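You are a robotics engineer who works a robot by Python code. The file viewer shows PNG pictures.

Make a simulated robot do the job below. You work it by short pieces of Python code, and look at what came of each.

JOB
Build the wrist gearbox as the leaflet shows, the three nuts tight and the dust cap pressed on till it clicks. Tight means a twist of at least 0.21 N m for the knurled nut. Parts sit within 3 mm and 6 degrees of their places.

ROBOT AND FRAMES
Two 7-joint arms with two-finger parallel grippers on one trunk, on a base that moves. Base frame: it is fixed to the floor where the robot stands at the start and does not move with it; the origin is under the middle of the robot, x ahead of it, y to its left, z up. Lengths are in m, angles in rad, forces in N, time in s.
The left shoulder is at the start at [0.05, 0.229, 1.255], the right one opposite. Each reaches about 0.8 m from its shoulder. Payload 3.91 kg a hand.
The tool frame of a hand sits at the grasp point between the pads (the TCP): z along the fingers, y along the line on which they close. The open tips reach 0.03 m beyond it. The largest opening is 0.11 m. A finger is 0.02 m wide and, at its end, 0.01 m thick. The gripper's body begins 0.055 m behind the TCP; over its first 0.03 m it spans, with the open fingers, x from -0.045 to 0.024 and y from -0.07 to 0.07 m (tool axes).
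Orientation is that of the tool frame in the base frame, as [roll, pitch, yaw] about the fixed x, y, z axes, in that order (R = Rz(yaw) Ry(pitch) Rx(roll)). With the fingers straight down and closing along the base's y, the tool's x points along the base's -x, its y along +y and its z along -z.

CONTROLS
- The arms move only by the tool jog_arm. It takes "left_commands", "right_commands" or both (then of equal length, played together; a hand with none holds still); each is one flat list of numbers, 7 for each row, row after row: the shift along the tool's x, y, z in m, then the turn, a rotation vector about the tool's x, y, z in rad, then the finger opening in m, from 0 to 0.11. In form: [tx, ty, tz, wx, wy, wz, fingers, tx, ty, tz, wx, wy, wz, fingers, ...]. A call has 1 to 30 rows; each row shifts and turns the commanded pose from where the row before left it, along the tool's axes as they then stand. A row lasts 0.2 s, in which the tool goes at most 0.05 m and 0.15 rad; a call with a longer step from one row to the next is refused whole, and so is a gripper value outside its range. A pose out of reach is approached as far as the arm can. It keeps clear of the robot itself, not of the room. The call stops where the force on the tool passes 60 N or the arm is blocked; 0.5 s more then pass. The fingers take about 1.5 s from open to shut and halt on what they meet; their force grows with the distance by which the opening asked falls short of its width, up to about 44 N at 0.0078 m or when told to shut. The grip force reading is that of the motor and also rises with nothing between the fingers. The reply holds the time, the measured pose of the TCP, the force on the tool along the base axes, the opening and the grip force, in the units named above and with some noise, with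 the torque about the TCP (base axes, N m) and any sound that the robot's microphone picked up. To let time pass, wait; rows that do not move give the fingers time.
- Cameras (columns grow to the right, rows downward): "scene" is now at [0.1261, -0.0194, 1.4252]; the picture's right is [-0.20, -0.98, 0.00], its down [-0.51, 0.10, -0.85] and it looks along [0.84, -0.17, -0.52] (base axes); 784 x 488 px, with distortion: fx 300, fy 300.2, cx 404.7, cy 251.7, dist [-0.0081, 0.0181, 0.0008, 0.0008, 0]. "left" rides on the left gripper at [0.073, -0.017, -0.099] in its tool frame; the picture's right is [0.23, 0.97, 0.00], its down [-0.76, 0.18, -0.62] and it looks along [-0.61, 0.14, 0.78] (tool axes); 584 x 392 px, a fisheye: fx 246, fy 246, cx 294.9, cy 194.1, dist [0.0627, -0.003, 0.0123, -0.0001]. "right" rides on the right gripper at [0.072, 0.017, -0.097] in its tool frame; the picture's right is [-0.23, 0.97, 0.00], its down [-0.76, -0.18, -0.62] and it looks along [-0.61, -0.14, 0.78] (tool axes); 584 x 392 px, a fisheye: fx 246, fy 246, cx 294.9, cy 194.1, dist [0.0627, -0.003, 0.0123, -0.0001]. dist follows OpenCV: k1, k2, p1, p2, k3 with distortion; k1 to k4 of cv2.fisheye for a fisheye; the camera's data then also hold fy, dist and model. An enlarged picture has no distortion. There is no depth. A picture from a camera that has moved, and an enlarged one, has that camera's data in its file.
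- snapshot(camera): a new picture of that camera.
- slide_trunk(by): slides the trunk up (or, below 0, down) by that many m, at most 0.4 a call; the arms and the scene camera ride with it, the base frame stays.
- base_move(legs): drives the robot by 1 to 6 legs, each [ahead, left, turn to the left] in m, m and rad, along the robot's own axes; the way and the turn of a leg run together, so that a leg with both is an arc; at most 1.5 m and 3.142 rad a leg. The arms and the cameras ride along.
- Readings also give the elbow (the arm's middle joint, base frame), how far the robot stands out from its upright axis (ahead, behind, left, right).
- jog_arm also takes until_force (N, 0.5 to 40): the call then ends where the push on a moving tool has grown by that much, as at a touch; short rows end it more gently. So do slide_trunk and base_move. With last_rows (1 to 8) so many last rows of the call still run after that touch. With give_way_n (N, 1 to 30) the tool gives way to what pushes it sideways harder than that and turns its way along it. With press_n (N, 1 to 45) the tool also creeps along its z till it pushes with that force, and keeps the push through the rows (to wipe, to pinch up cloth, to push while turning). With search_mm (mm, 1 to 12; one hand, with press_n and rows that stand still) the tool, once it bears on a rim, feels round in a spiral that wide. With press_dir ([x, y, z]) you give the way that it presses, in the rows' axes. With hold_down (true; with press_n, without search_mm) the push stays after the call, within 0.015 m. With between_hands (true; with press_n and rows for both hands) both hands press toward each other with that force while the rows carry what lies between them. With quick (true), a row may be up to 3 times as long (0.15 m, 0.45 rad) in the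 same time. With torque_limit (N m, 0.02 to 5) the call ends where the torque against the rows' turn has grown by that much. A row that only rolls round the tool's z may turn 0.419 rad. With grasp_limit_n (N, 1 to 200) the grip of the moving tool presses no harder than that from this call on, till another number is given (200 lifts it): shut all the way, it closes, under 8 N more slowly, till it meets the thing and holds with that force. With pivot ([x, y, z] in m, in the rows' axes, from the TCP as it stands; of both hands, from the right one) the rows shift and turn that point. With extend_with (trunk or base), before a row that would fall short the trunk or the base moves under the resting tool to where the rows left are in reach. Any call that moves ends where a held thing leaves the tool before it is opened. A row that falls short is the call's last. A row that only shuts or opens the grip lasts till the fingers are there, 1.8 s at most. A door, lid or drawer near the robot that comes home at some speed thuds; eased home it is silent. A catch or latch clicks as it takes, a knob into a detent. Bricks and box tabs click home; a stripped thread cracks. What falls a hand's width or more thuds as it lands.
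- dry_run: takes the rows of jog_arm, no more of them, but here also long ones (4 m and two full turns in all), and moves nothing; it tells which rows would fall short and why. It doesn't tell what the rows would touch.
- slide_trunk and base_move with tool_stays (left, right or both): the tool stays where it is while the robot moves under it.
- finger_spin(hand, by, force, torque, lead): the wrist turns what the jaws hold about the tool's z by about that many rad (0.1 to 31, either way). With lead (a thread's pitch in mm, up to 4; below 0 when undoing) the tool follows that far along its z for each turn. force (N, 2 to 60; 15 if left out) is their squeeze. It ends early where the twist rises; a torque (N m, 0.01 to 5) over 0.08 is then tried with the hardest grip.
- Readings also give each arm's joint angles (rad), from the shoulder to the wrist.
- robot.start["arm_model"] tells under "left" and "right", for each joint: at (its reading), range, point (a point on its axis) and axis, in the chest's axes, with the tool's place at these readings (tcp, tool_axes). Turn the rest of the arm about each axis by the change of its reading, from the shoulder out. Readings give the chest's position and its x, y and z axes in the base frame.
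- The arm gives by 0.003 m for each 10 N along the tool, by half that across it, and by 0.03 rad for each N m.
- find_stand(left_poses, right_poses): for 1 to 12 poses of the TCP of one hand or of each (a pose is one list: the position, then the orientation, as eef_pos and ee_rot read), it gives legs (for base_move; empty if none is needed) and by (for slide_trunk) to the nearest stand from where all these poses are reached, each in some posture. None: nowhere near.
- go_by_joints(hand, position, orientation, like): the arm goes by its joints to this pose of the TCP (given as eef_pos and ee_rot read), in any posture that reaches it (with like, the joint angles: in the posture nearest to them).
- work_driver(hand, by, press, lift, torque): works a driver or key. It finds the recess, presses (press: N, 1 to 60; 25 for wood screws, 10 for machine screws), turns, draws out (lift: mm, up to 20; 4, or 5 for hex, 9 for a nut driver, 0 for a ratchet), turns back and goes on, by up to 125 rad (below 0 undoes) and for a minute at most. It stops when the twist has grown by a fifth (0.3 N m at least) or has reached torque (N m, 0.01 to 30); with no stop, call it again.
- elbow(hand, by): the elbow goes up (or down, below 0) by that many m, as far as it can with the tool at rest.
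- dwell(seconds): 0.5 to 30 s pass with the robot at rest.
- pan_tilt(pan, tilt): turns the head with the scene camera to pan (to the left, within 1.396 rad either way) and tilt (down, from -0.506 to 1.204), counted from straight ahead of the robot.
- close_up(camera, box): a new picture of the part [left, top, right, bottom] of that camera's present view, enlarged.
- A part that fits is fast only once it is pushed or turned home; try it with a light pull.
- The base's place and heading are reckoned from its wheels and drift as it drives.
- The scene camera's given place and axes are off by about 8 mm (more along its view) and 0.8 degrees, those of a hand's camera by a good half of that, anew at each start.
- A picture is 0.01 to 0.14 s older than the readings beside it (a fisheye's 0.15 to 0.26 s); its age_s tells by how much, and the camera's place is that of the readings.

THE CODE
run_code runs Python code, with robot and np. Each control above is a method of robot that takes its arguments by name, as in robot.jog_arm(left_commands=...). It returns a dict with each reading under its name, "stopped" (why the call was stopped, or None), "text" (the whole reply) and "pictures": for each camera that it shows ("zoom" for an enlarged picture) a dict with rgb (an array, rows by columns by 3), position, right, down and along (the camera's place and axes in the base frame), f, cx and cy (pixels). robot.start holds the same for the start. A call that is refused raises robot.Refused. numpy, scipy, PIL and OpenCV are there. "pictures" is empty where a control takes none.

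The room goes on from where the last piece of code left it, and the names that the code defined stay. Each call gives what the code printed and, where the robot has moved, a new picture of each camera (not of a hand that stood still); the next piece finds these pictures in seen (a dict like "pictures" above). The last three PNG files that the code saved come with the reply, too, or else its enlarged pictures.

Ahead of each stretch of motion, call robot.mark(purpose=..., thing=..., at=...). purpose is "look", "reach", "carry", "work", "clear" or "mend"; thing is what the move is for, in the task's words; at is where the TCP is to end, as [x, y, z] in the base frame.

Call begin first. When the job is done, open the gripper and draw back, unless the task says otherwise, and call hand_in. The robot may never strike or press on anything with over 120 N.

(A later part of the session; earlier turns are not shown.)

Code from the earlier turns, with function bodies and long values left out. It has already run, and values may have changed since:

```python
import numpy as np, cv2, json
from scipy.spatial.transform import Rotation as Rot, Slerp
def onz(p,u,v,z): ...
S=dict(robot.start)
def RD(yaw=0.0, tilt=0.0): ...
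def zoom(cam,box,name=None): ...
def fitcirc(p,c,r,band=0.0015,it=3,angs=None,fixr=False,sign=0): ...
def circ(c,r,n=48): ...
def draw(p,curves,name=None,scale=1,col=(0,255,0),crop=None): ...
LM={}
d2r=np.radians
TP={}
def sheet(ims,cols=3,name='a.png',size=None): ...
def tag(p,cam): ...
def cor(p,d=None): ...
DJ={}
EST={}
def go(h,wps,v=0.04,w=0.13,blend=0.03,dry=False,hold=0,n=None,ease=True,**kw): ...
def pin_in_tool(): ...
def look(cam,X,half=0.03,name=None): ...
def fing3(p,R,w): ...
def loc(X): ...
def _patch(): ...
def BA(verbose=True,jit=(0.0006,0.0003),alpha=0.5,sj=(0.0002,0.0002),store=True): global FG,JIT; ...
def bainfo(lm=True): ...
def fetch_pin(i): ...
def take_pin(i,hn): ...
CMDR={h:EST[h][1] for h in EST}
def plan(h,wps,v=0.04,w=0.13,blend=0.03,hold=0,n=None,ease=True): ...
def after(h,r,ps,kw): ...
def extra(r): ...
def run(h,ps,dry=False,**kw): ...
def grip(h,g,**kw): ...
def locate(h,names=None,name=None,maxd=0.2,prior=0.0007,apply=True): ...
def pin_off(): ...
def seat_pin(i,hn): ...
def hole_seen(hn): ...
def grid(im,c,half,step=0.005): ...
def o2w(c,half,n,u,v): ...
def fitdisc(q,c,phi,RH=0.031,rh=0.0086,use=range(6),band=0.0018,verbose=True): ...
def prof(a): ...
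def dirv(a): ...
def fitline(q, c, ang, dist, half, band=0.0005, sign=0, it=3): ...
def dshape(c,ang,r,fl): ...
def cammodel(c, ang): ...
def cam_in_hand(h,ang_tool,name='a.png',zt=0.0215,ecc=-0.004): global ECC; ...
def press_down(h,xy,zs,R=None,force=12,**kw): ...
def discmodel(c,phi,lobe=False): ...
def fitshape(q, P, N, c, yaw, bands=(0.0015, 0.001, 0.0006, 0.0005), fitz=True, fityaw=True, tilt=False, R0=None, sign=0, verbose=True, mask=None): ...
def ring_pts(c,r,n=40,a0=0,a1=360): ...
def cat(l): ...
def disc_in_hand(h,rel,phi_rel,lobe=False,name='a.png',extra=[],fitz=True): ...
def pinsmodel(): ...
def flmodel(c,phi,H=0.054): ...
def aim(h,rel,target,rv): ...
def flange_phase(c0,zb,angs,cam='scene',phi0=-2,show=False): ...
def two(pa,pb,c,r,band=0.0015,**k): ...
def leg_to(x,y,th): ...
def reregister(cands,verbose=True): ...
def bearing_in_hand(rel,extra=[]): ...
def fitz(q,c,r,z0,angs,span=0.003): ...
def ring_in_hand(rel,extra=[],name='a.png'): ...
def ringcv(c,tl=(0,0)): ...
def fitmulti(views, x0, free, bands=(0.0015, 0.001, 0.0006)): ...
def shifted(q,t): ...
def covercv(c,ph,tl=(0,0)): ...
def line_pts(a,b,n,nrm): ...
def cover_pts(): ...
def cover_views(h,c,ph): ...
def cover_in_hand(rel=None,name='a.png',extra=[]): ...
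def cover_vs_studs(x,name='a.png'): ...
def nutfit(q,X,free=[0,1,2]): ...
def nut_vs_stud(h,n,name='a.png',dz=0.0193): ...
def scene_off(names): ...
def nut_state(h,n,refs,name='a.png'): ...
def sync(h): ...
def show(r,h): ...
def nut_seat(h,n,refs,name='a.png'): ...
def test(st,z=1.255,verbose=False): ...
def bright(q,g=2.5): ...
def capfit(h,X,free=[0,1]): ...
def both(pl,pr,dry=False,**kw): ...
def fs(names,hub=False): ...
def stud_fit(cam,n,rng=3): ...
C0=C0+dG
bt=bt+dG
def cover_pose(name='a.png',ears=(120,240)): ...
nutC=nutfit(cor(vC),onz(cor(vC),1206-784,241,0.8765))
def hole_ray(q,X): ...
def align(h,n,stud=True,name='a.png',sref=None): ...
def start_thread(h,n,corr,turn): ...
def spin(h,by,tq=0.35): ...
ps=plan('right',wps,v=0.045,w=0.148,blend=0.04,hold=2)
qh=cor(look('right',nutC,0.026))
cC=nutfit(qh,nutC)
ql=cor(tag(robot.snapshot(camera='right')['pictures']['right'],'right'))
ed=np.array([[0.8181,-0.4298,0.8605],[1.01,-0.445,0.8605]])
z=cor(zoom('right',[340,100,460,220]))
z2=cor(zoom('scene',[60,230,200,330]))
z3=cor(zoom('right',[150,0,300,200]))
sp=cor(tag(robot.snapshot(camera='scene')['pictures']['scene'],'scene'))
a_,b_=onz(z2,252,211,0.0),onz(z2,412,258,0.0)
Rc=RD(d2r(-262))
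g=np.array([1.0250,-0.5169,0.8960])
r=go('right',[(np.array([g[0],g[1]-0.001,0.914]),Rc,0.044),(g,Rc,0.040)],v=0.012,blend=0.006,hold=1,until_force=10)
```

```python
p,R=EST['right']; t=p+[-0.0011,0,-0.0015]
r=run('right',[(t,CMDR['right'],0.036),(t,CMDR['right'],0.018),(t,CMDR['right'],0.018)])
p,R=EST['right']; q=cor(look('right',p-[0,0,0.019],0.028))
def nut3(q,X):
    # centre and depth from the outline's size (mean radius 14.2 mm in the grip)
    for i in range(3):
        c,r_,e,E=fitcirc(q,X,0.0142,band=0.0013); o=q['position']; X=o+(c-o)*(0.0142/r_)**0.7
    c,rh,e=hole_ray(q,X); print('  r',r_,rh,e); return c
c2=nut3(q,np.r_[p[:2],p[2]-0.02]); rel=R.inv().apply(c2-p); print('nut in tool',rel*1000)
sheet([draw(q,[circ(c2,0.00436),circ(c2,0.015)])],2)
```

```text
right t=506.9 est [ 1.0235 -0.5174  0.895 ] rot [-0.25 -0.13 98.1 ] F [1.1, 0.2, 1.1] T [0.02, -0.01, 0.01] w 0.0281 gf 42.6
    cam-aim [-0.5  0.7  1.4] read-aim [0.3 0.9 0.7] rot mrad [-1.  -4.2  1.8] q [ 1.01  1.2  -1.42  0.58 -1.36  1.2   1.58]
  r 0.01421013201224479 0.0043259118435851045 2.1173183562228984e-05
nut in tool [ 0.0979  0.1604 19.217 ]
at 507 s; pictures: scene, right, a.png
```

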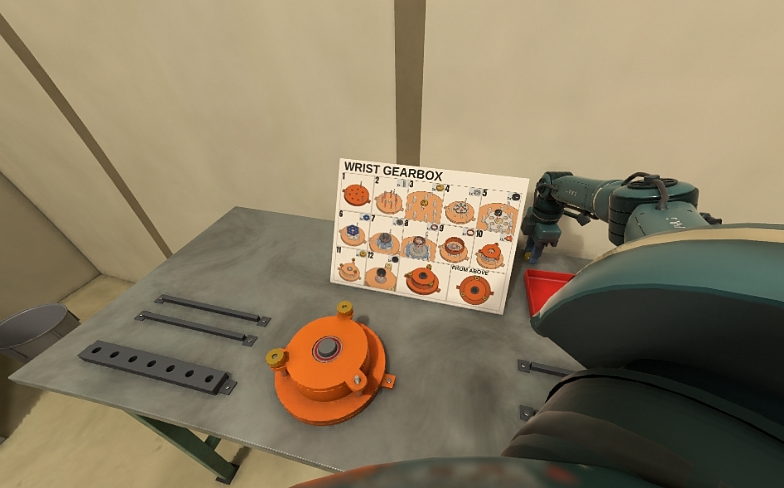

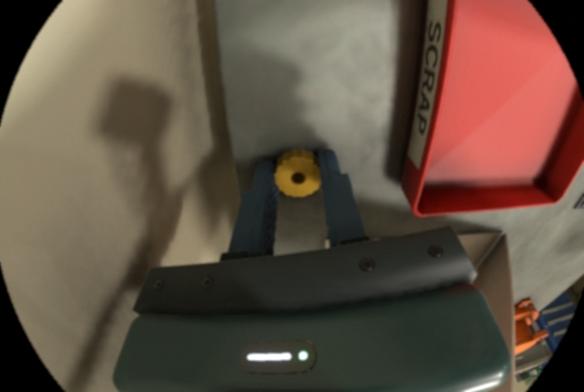

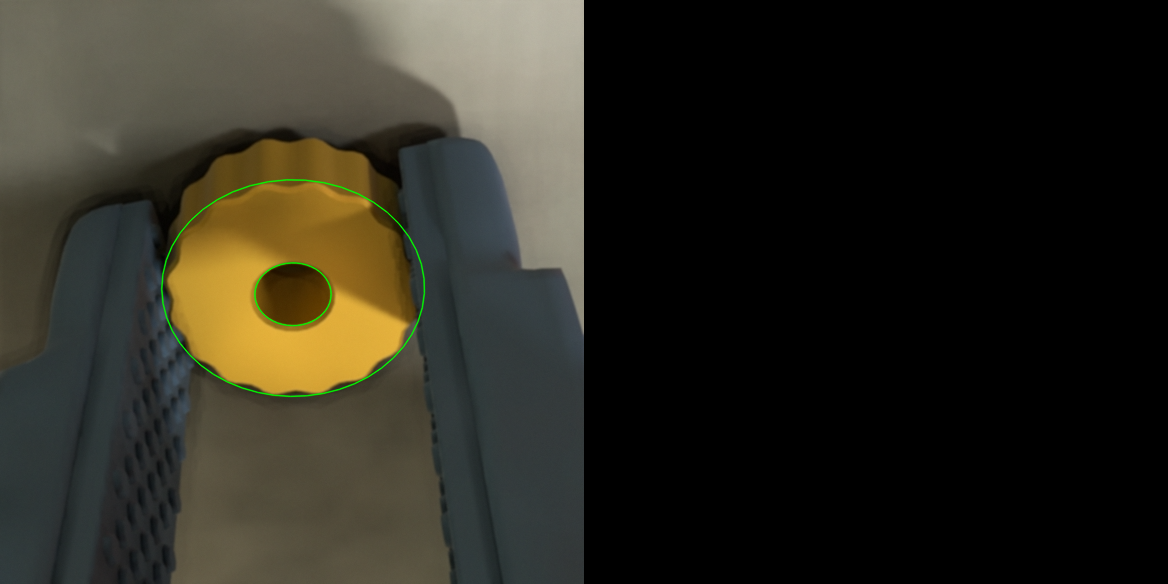

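```python
sR=LM['studR']; p,R=EST['right']; CMDR['right']=RD(d2r(-262))
hv=np.r_[sR[:2]+0.014*dirv(-15)[:2],0.990]
wps=[(p+[-0.004,-0.008,0.035],None,None),(np.array([0.92,-0.565,0.985]),RD(d2r(-260)),None),(np.array([0.80,-0.535,1.005]),RD(d2r(-225)),None),(np.array([0.715,-0.37,1.01]),RD(d2r(-130)),None),(np.array([0.625,-0.19,1.0]),RD(d2r(-28)),None),(hv,RD(d2r(-15)),None)]
ps=plan('right',wps,v=0.045,w=0.22,blend=0.03,hold=2); print(len(ps))
print(np.array([np.r_[a,np.degrees((b*RD().inv()).as_euler('xyz'))[2]] for a,b,c_ in ps]).round(3))
if len(ps)<=30: r=run('right',ps,dry=True)
```

```text
27
[[   1.022   -0.521    0.912   98.   ]
 [   1.006   -0.531    0.938   98.279]
 [   0.969   -0.545    0.958   99.011]
 [   0.933   -0.559    0.977   99.743]
 [   0.893   -0.558    0.99   107.987]
 [   0.85    -0.548    0.997  120.301]
 [   0.811   -0.536    1.003  132.615]
 [   0.791   -0.518    1.006  144.957]
 [   0.78    -0.496    1.006  157.305]
 [   0.769   -0.475    1.007  169.653]
 [   0.758   -0.453    1.007 -177.998]
 [   0.747   -0.432    1.008 -165.65 ]
 [   0.736   -0.41     1.009 -153.302]
 [   0.725   -0.389    1.009 -140.953]
 [   0.714   -0.367    1.01  -128.605]
 [   0.703   -0.346    1.009 -116.257]
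 [   0.692   -0.324    1.007 -103.908]
 [   0.681   -0.302    1.006  -91.56 ]
 [   0.67    -0.28     1.005  -79.211]
 [   0.659   -0.259    1.004  -66.863]
 [   0.648   -0.237    1.003  -54.515]
 [   0.637   -0.215    1.001  -42.166]
 [   0.626   -0.193    1.     -29.818]
 [   0.608   -0.175    0.994  -19.939]
 [   0.597   -0.165    0.99   -15.   ]
 [   0.597   -0.165    0.99   -15.   ]
 [   0.597   -0.165    0.99   -15.   ]]
27 rows every row is in reach
at 507 s; pictures: scene
```

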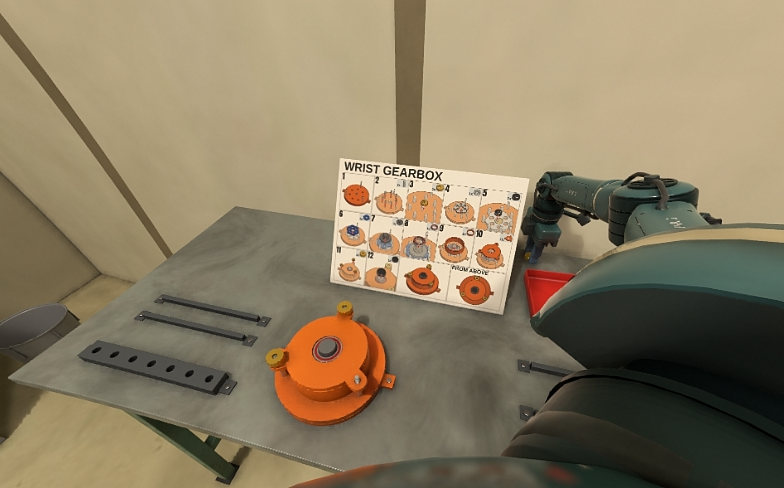

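```python
robot.mark(purpose='carry',thing='knurled nut',at=[float(sR[0]),float(sR[1]),0.972])
r=run('right',ps,quick=True)
p,R=EST['right']; q=cor(look('right',p+R.apply(rel),0.028)); c2=nut3(q,p+R.apply(rel)); rel=R.inv().apply(c2-p); print('nut in tool',rel*1000)
soR=align('right','studR')
soL2,_=stud_fit('scene','studL',2)
```

```text
right t=512.6 est [ 0.5963 -0.1654  0.9898] rot [  0.2   -0.22 -15.03] F [0.8, 0.0, -0.8] T [-0.01, 0.01, -0.02] w 0.0281 gf 43.3
    cam-aim [-1.5 -1.1 -0.8] read-aim [-1.2  0.5  0.1] rot mrad [ 2.9 -4.2 -0.5] q [ 1.19  0.81 -1.43  2.22 -1.87  1.62 -0.67]
  r 0.014209918462073106 0.004312459488705427 1.8017950391375787e-05
nut in tool [ 0.5937  0.2634 18.6013]
   right studR [-3.7117  4.1596  0.    ] 2.88 0.159
   scene studR [-1.2042  1.1027  0.    ] 2.84 0.152
  scene hole [ 0.6571 -2.7272  0.    ] 0.0043780019536705465 2.0751623240119078e-05
  hand shift [ 2.1595 -3.4498  1.0357] res [np.float64(1.14), np.float64(1.93)] nut - stud [14.5733 -6.74   30.0475]
   scene studL [0.8847 0.1986 0.    ] 2.93 0.032
at 513 s; pictures: scene, right, a.png
```

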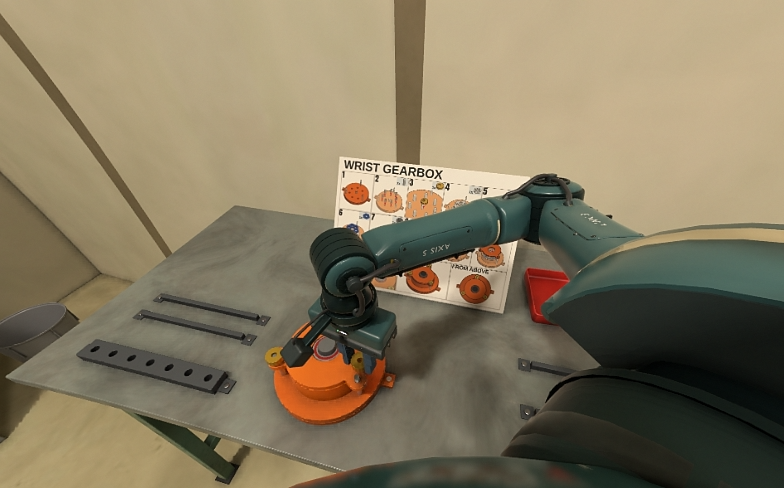

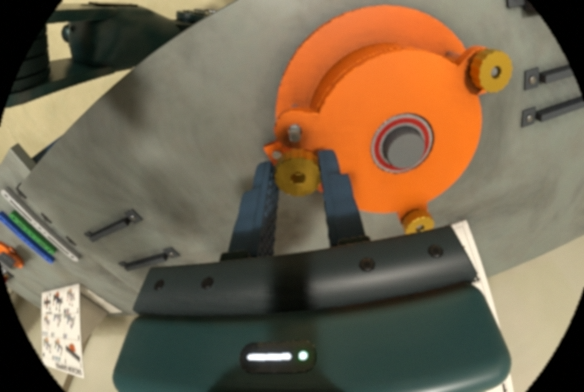

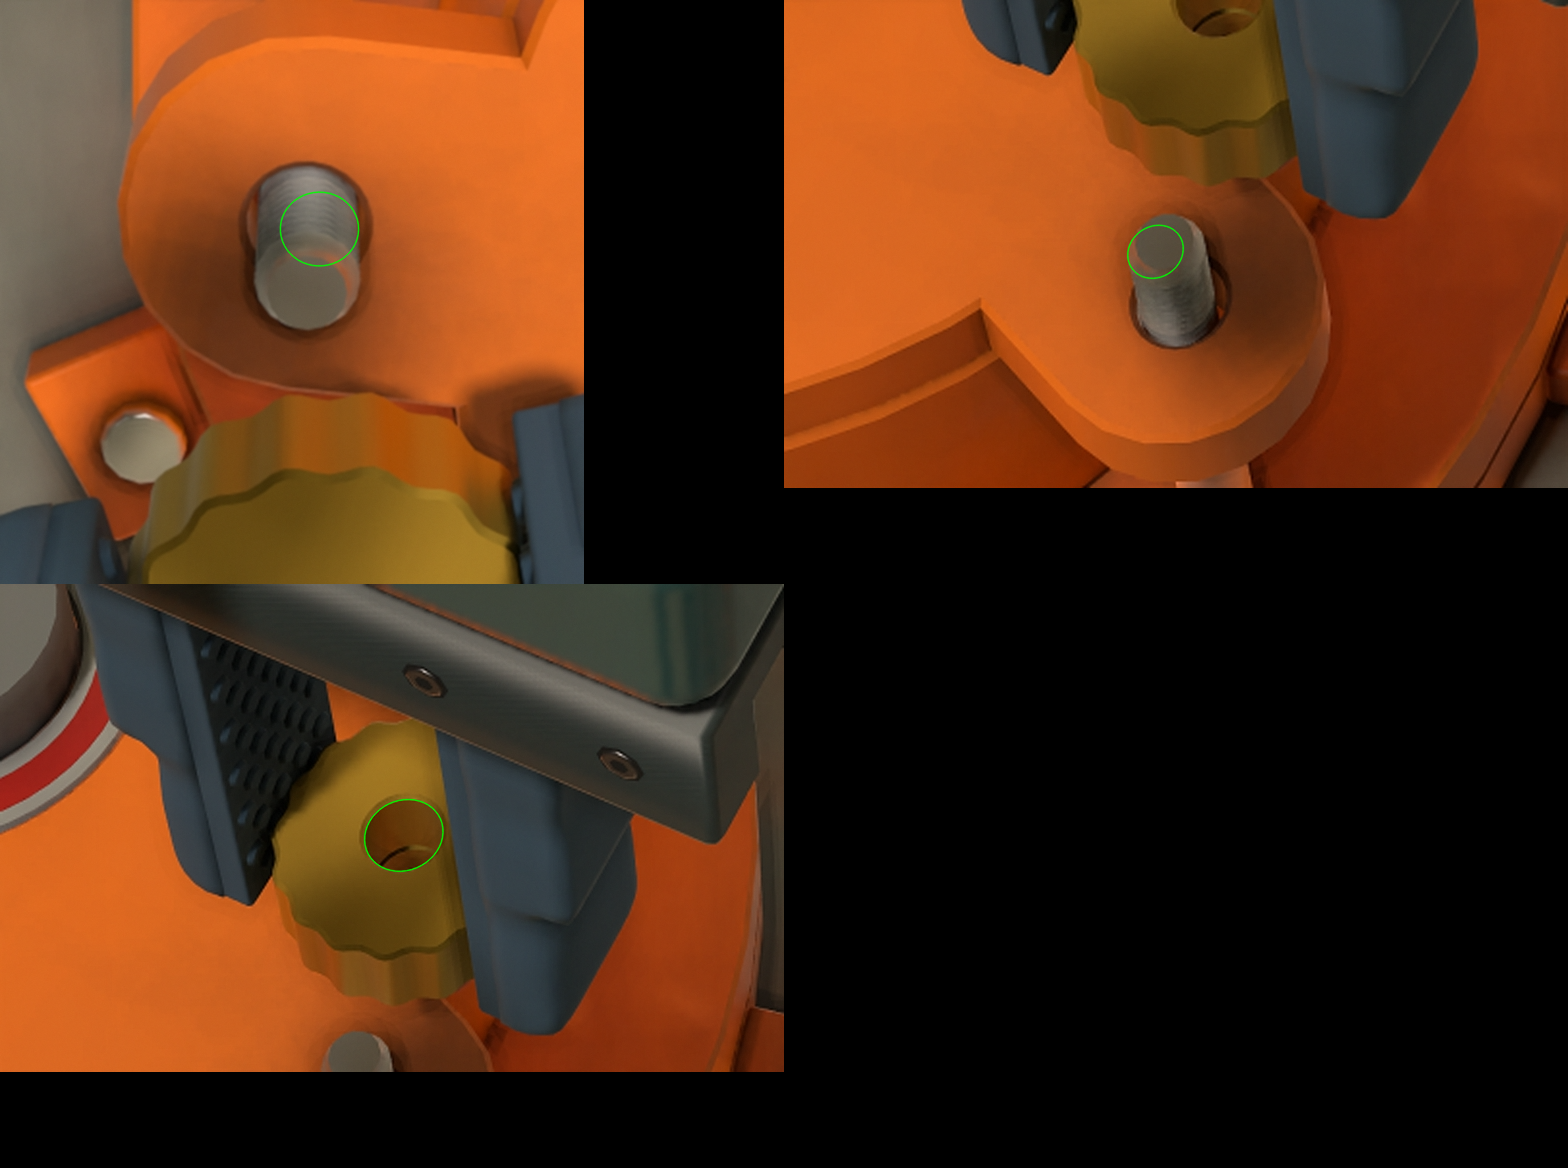

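```python
t=np.array([2.1595,-3.4498,1.0357])*1e-3; p,R=EST['right']; EST['right']=(p-t,R); k=TP['right']['key']; DJ[k]=DJ[k]-t
qh=bright(cor(look('right',sR,0.012)),1.6); qs=bright(shifted(cor(look('scene',sR,0.012)),0*t),1.8)
res=[]
for q,uv in[(qh,(307,291)),(qs,(380,240))]:
    X0=onz(q,*uv,0.9423); c,r_,e,E=fitcirc(q,X0,0.003,band=0.0005,it=3,fixr=True); print((X0-sR)*1000,(c-sR)*1000,e); res.append(c)
sheet([cv2.resize(draw(q,[circ(c,0.003),circ(c-[0,0,0.002],0.004),circ(c-[0,0,0.0132],0.004)],scale=1)[140:380,a:a+200],None,fx=3.5,fy=3.5,interpolation=cv2.INTER_CUBIC) for q,c,a in zip((qh,qs),res,(207,285))]+[cv2.resize(q['rgb'][140:380,a:a+200],None,fx=3.5,fy=3.5,interpolation=cv2.INTER_CUBIC) for q,a in zip((qh,qs),(207,285))],2)
```

```text
[0.1886 1.0691 0.1   ] [0.3253 0.9475 0.1   ] 5.7195265259011707e-05
[0.0564 0.4967 0.1   ] [-0.0472  0.4181  0.1   ] 3.7255374584300354e-05
at 513 s; pictures: a.png
```

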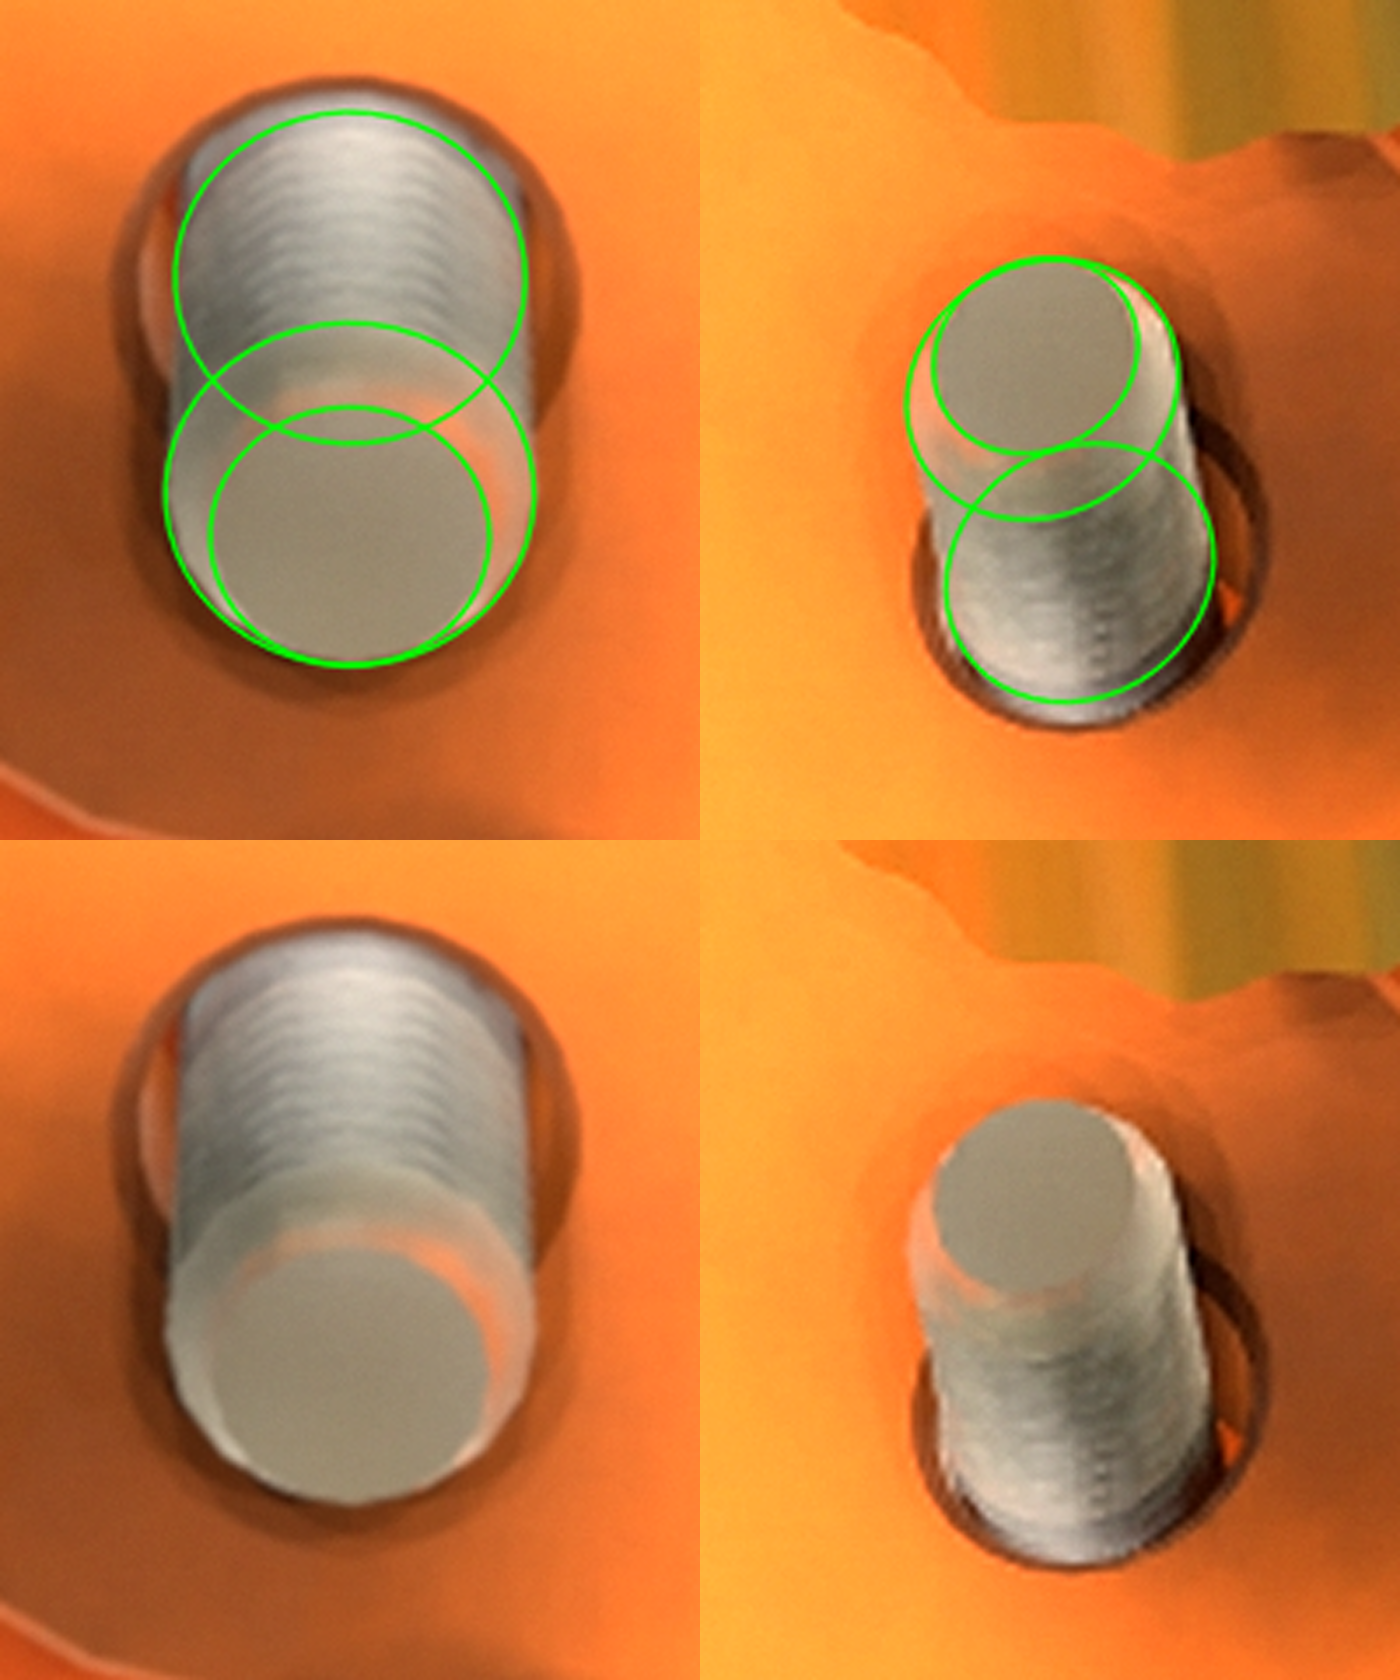

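```python
SDIFF=(res[1]-sR)*[1,1,0]-soL2
p,R=EST['right']; EST['right']=(p+[-0.0003,-0.00145,0],R); p,R=EST['right']
xy=p[:2]+[-0.0121,0.00475]
r=go('right',[(np.r_[xy,0.9795],None,None)],v=0.008,hold=2)
so=align('right','studR',stud=False,sref='studL')
```

```text
right t=514.1 est [ 0.5839 -0.1619  0.9795] rot [  0.22  -0.22 -15.03] F [0.5, -0.1, -0.2] T [0.04, -0.01, 0.02] w 0.0281 gf 42.1
    cam-aim [-1.3  1.5 -0.1] read-aim [0.9 1.3 0.1] rot mrad [ 3.2 -4.3 -0.5] q [ 1.17  0.77 -1.44  2.22 -1.9   1.62 -0.64]
   scene studL [0.8861 0.1279 0.    ] 2.93 0.029
  scene hole [ 0.3855 -0.9529  0.    ] 0.004369295594890548 2.3836477491775022e-05
  hand shift [ 0.3836 -0.9338 -0.0091] res [np.float64(0.02)] nut - stud [ 0.3762 -0.7489 18.6872]
at 514 s; pictures: scene, right, a.png
```

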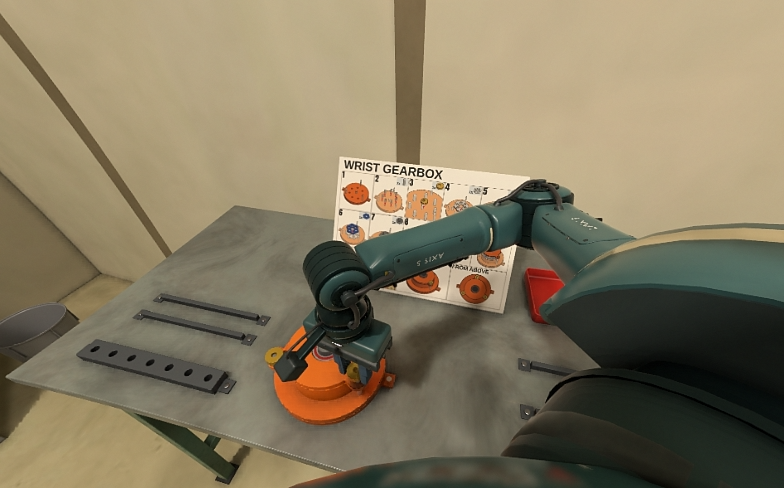

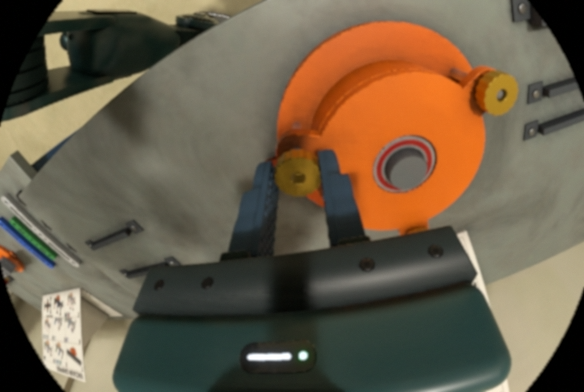

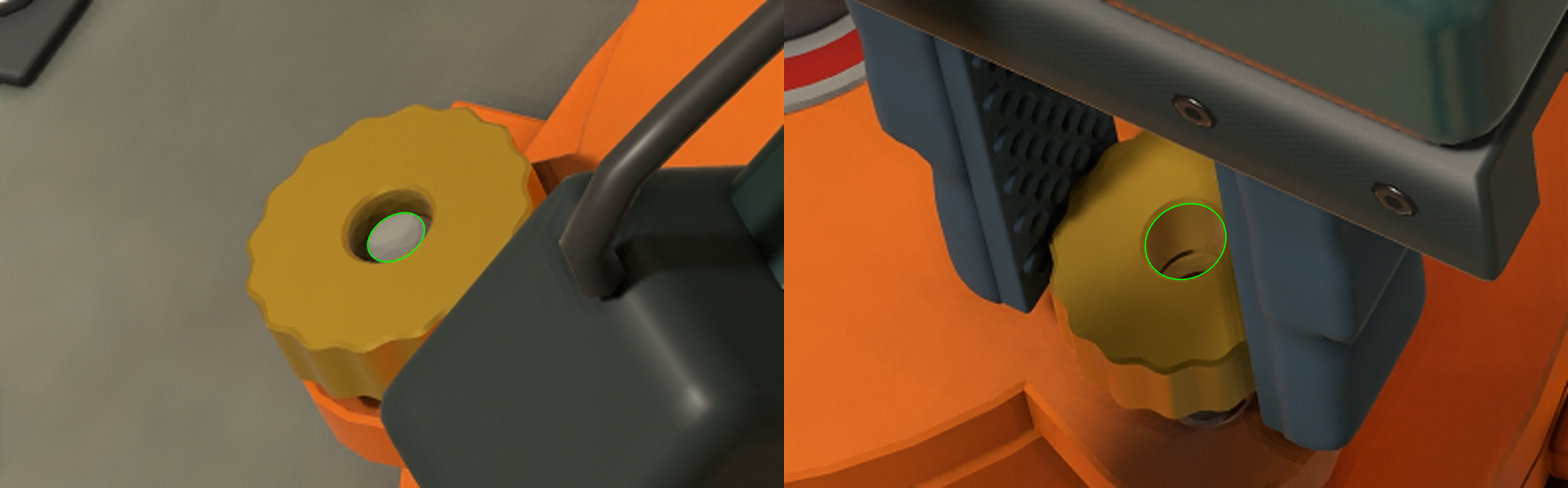

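```python
rel=np.array([0.0003,0.0002,0.0191])
start_thread('right','studR',[-0.0004,0.00045],3.05)
```

```text
right t 517.7 read [ 0.5836 -0.1607  0.9699] yaw [  0.1   0.2 173. ] F [0.4, -3.8, 5.5] T [-0.01, 0.02, 0.04] w 0.0281 gf 42.4 q7 2.243 allow [0.873, -5.411]
[0.08, -3.37, 5.82]
bottom below tip mm 7.407757232614776
at 518 s; pictures: scene, right, a.png
```

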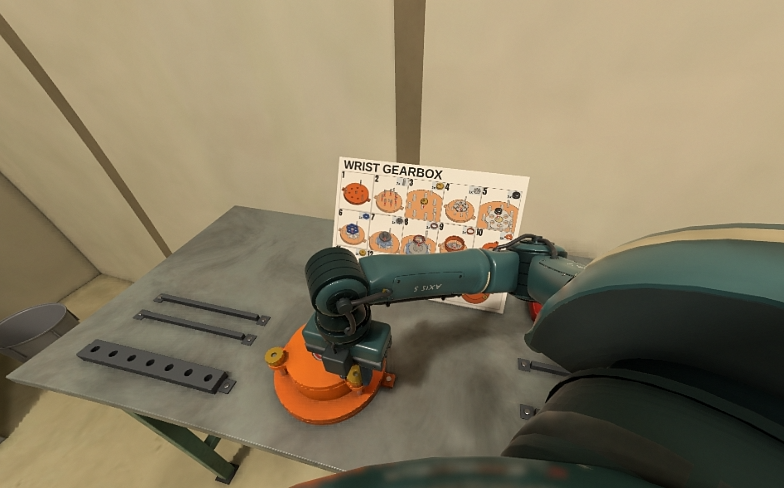

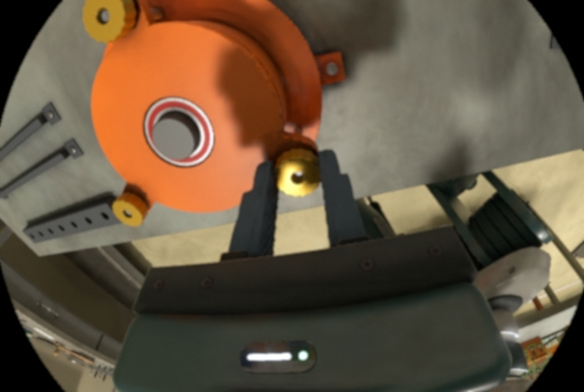

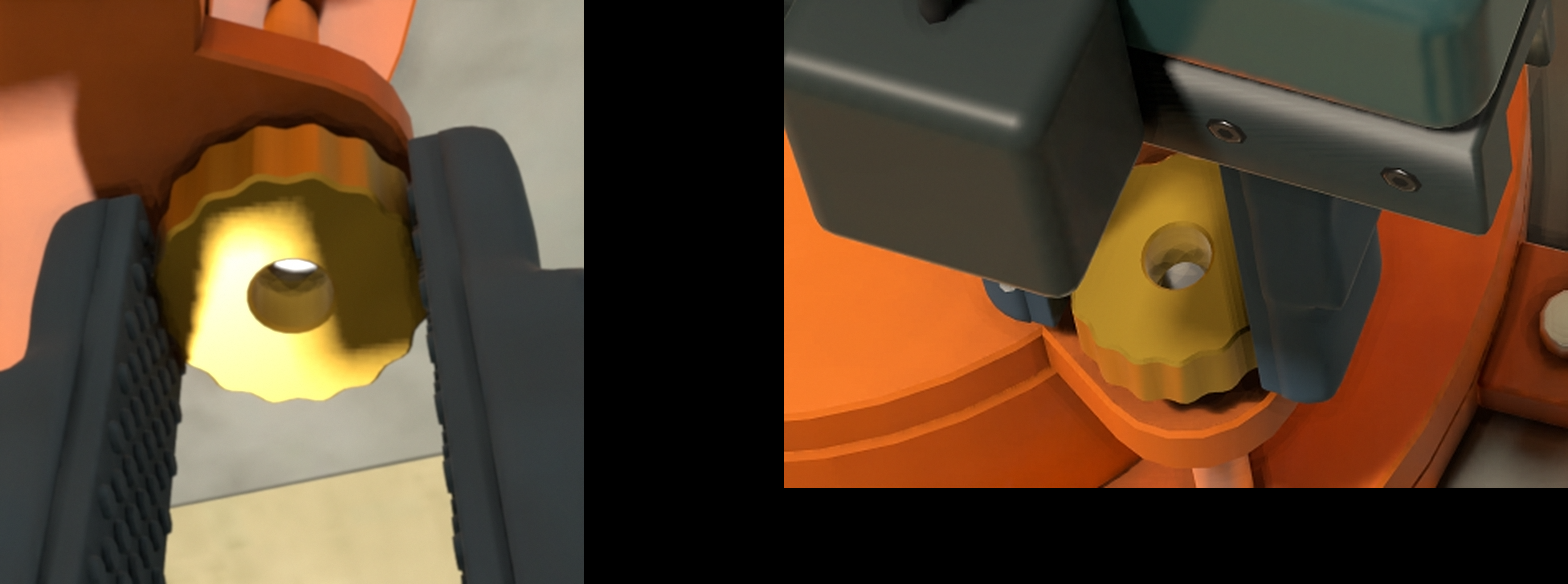

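```python
print(S['right_elbow'],S['right_joint angles'])
assert S['right_elbow'][2]>1.03
r=spin('right',31); print(S['right_elbow'])
if not r['stopped']:
    r=spin('right',18); print(S['right_elbow'])
p,R=EST['right']; X=np.r_[LM['studR'][:2],0.9451]
sheet([look('right',X,0.026)['rgb'],look('scene',[*(C0[:2]+0.072*dirv(200)[:2]),0.92],0.04)['rgb'],look('scene',LM['studR'],0.03)['rgb'],look('scene',LM['studF'],0.03)['rgb']],2)
```

```text
[0.7188, -0.4156, 1.0887] [0.812, 0.684, -1.089, 2.199, -2.072, 1.854, 2.243]
   >> None | fingers rolled: 16.232 / strokes: 6
right t 576.1 read [ 0.5841 -0.1605  0.9672] yaw [  0.1   0.7 142.5] F [-0.4, 1.5, 0.5] T [-0.01, 0.02, -0.02] w 0.044 gf 0.1 q7 2.679 allow [0.873, -5.411]
[0.6904, -0.4164, 1.0482]
   >> the twist at the wrist rose to the torque asked for | fingers rolled: 9.756 / strokes: 7 / stopped: the twist at the wrist rose to the torque asked for
right t 641.3 read [ 0.5843 -0.1611  0.966 ] yaw [ -0.1  -0.2 -60.4] F [0.0, 0.6, 0.8] T [-0.02, 0.01, 0.0] w 0.0435 gf 0.0 q7 0.098 allow [0.873, -5.411]
[0.7411, -0.4107, 1.1218]
at 641 s; pictures: scene, right, a.png
```

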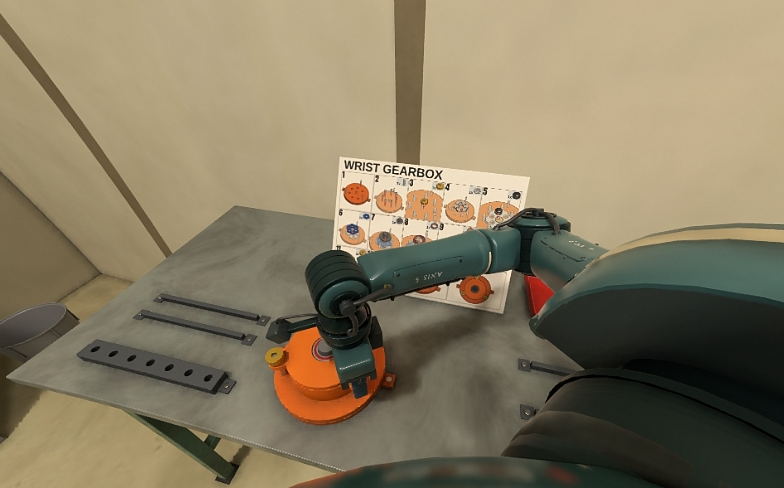

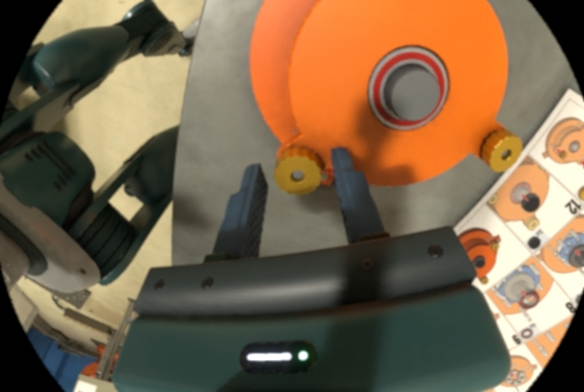

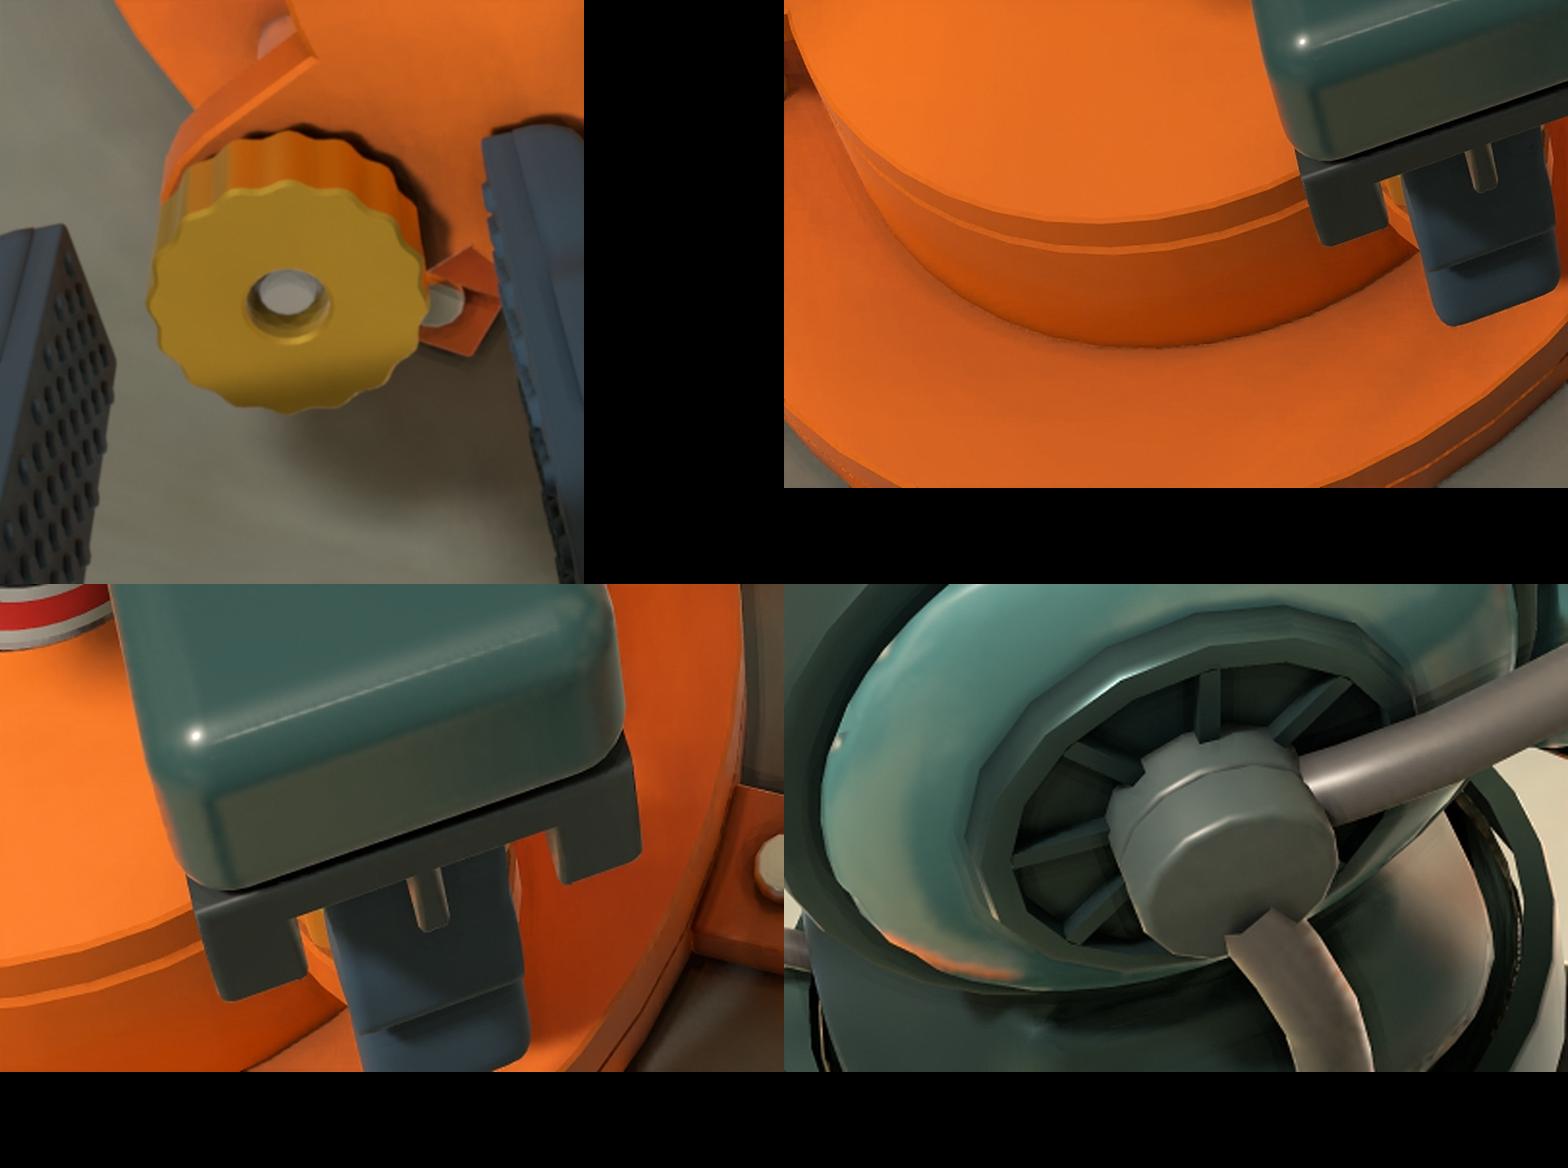

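```python
p,R=EST['right']; sF=LM['studF']
robot.mark(purpose='reach',thing='knurled nut',at=[float(sF[0]),float(sF[1]),0.9647])
RF=RD(d2r(-45))
wps=[(p+[0.001,0.001,0.026],None,0.044),(np.array([sF[0]-0.004,sF[1]-0.002,0.994]),RF,0.044),(np.array([sF[0],sF[1],0.982]),RF,0.044)]
r=go('right',wps,v=0.035,blend=0.015,hold=2)
X=np.r_[sF[:2],0.9451]; q=cor(look('right',X,0.024)); cF=nutfit(q,X)
sheet([draw(q,[circ(cF,0.00436),circ(cF,0.015)]),look('scene',LM['studR'],0.03)['rgb'],look('scene',LM['studL'],0.03)['rgb']],2)
```

```text
right t=643.5 est [ 0.7173 -0.0972  0.9816] rot [  0.01  -0.08 -45.17] F [-0.1, -0.4, -0.2] T [-0.02, 0.0, 0.02] w 0.0435 gf 0.1
    cam-aim [-0.1  0.6 -0.7] read-aim [ 1.4  1.6 -0.4] rot mrad [-0.4 -1.2 -3. ] q [ 1.13  0.72 -1.24  1.71 -1.89  1.65 -0.61]
  multi [ 0.7163 -0.0988  0.9451] rot deg [0. 0. 0.] med 0.044 n 40
  hole [ 0.7162 -0.0986  0.9451] 4.41 0.027 outer [ 0.7162 -0.0987  0.9451] 14.74
at 643 s; pictures: scene, right, a.png
```

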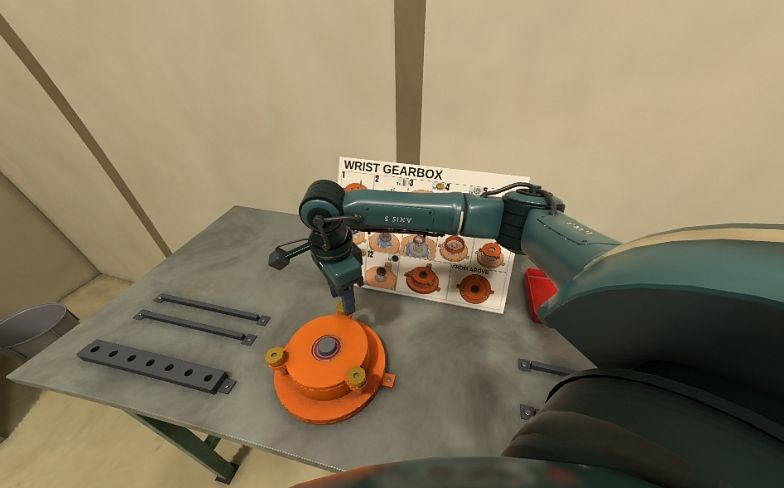

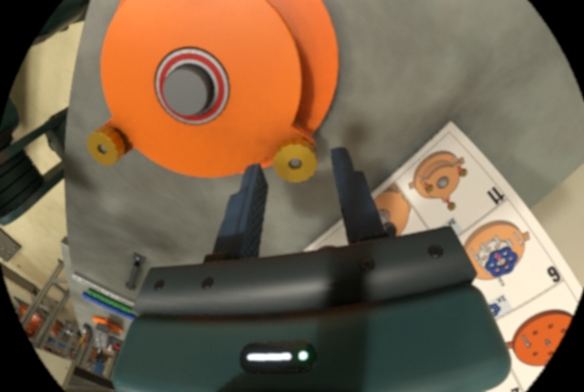

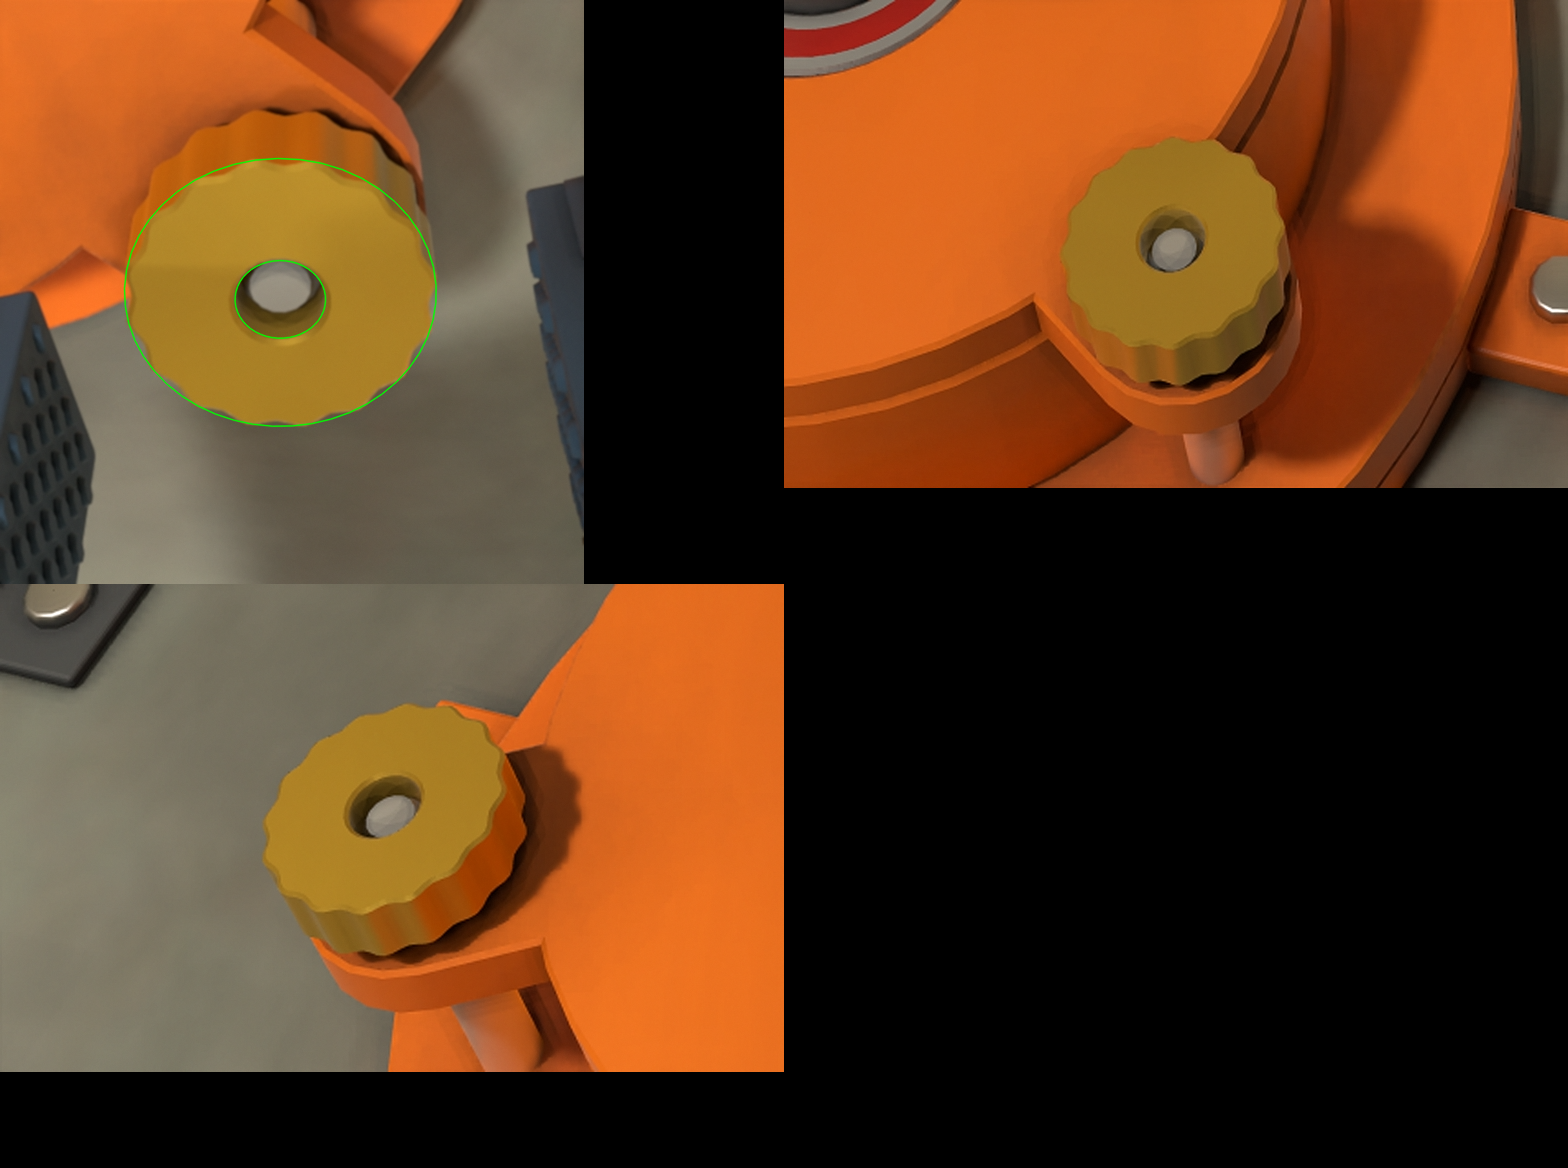

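```python
r=go('right',[(np.array([cF[0]+0.0002,cF[1],0.9648]),None,0.036)],v=0.012)
robot.mark(purpose='work',thing='knurled nut',at=[float(cF[0]),float(cF[1]),0.9645])
v0=look('right',cF,0.024)
r=spin('right',6)
X=np.r_[sF[:2],0.9451]
sheet([v0['rgb'],look('right',X,0.024)['rgb'],look('scene',[*(C0[:2]+0.072*dirv(200)[:2]),0.92],0.05)['rgb'],look('scene',bt,0.04)['rgb']],2)
```

```text
right t=644.6 est [ 0.7162 -0.0984  0.9645] rot [ -0.03  -0.01 -45.19] F [0.0, 0.5, -0.2] T [-0.02, 0.02, 0.02] w 0.0368 gf 0.1
    cam-aim [-1.3  0.5 -0.1] read-aim [ 0.3  0.4 -1.2] rot mrad [-0.6  0.1 -3.4] q [ 1.1   0.72 -1.25  1.7  -1.92  1.61 -0.61]
   >> None | fingers rolled: 6.004 / strokes: 3
right t 664.8 read [ 0.7152 -0.0975  0.9645] yaw [ -0.    0.1 151.1] F [0.1, -0.4, 0.0] T [-0.01, -0.01, 0.01] w 0.0445 gf 0.0 q7 2.169 allow [3.84, -2.443]
at 665 s; pictures: scene, right, a.png
```

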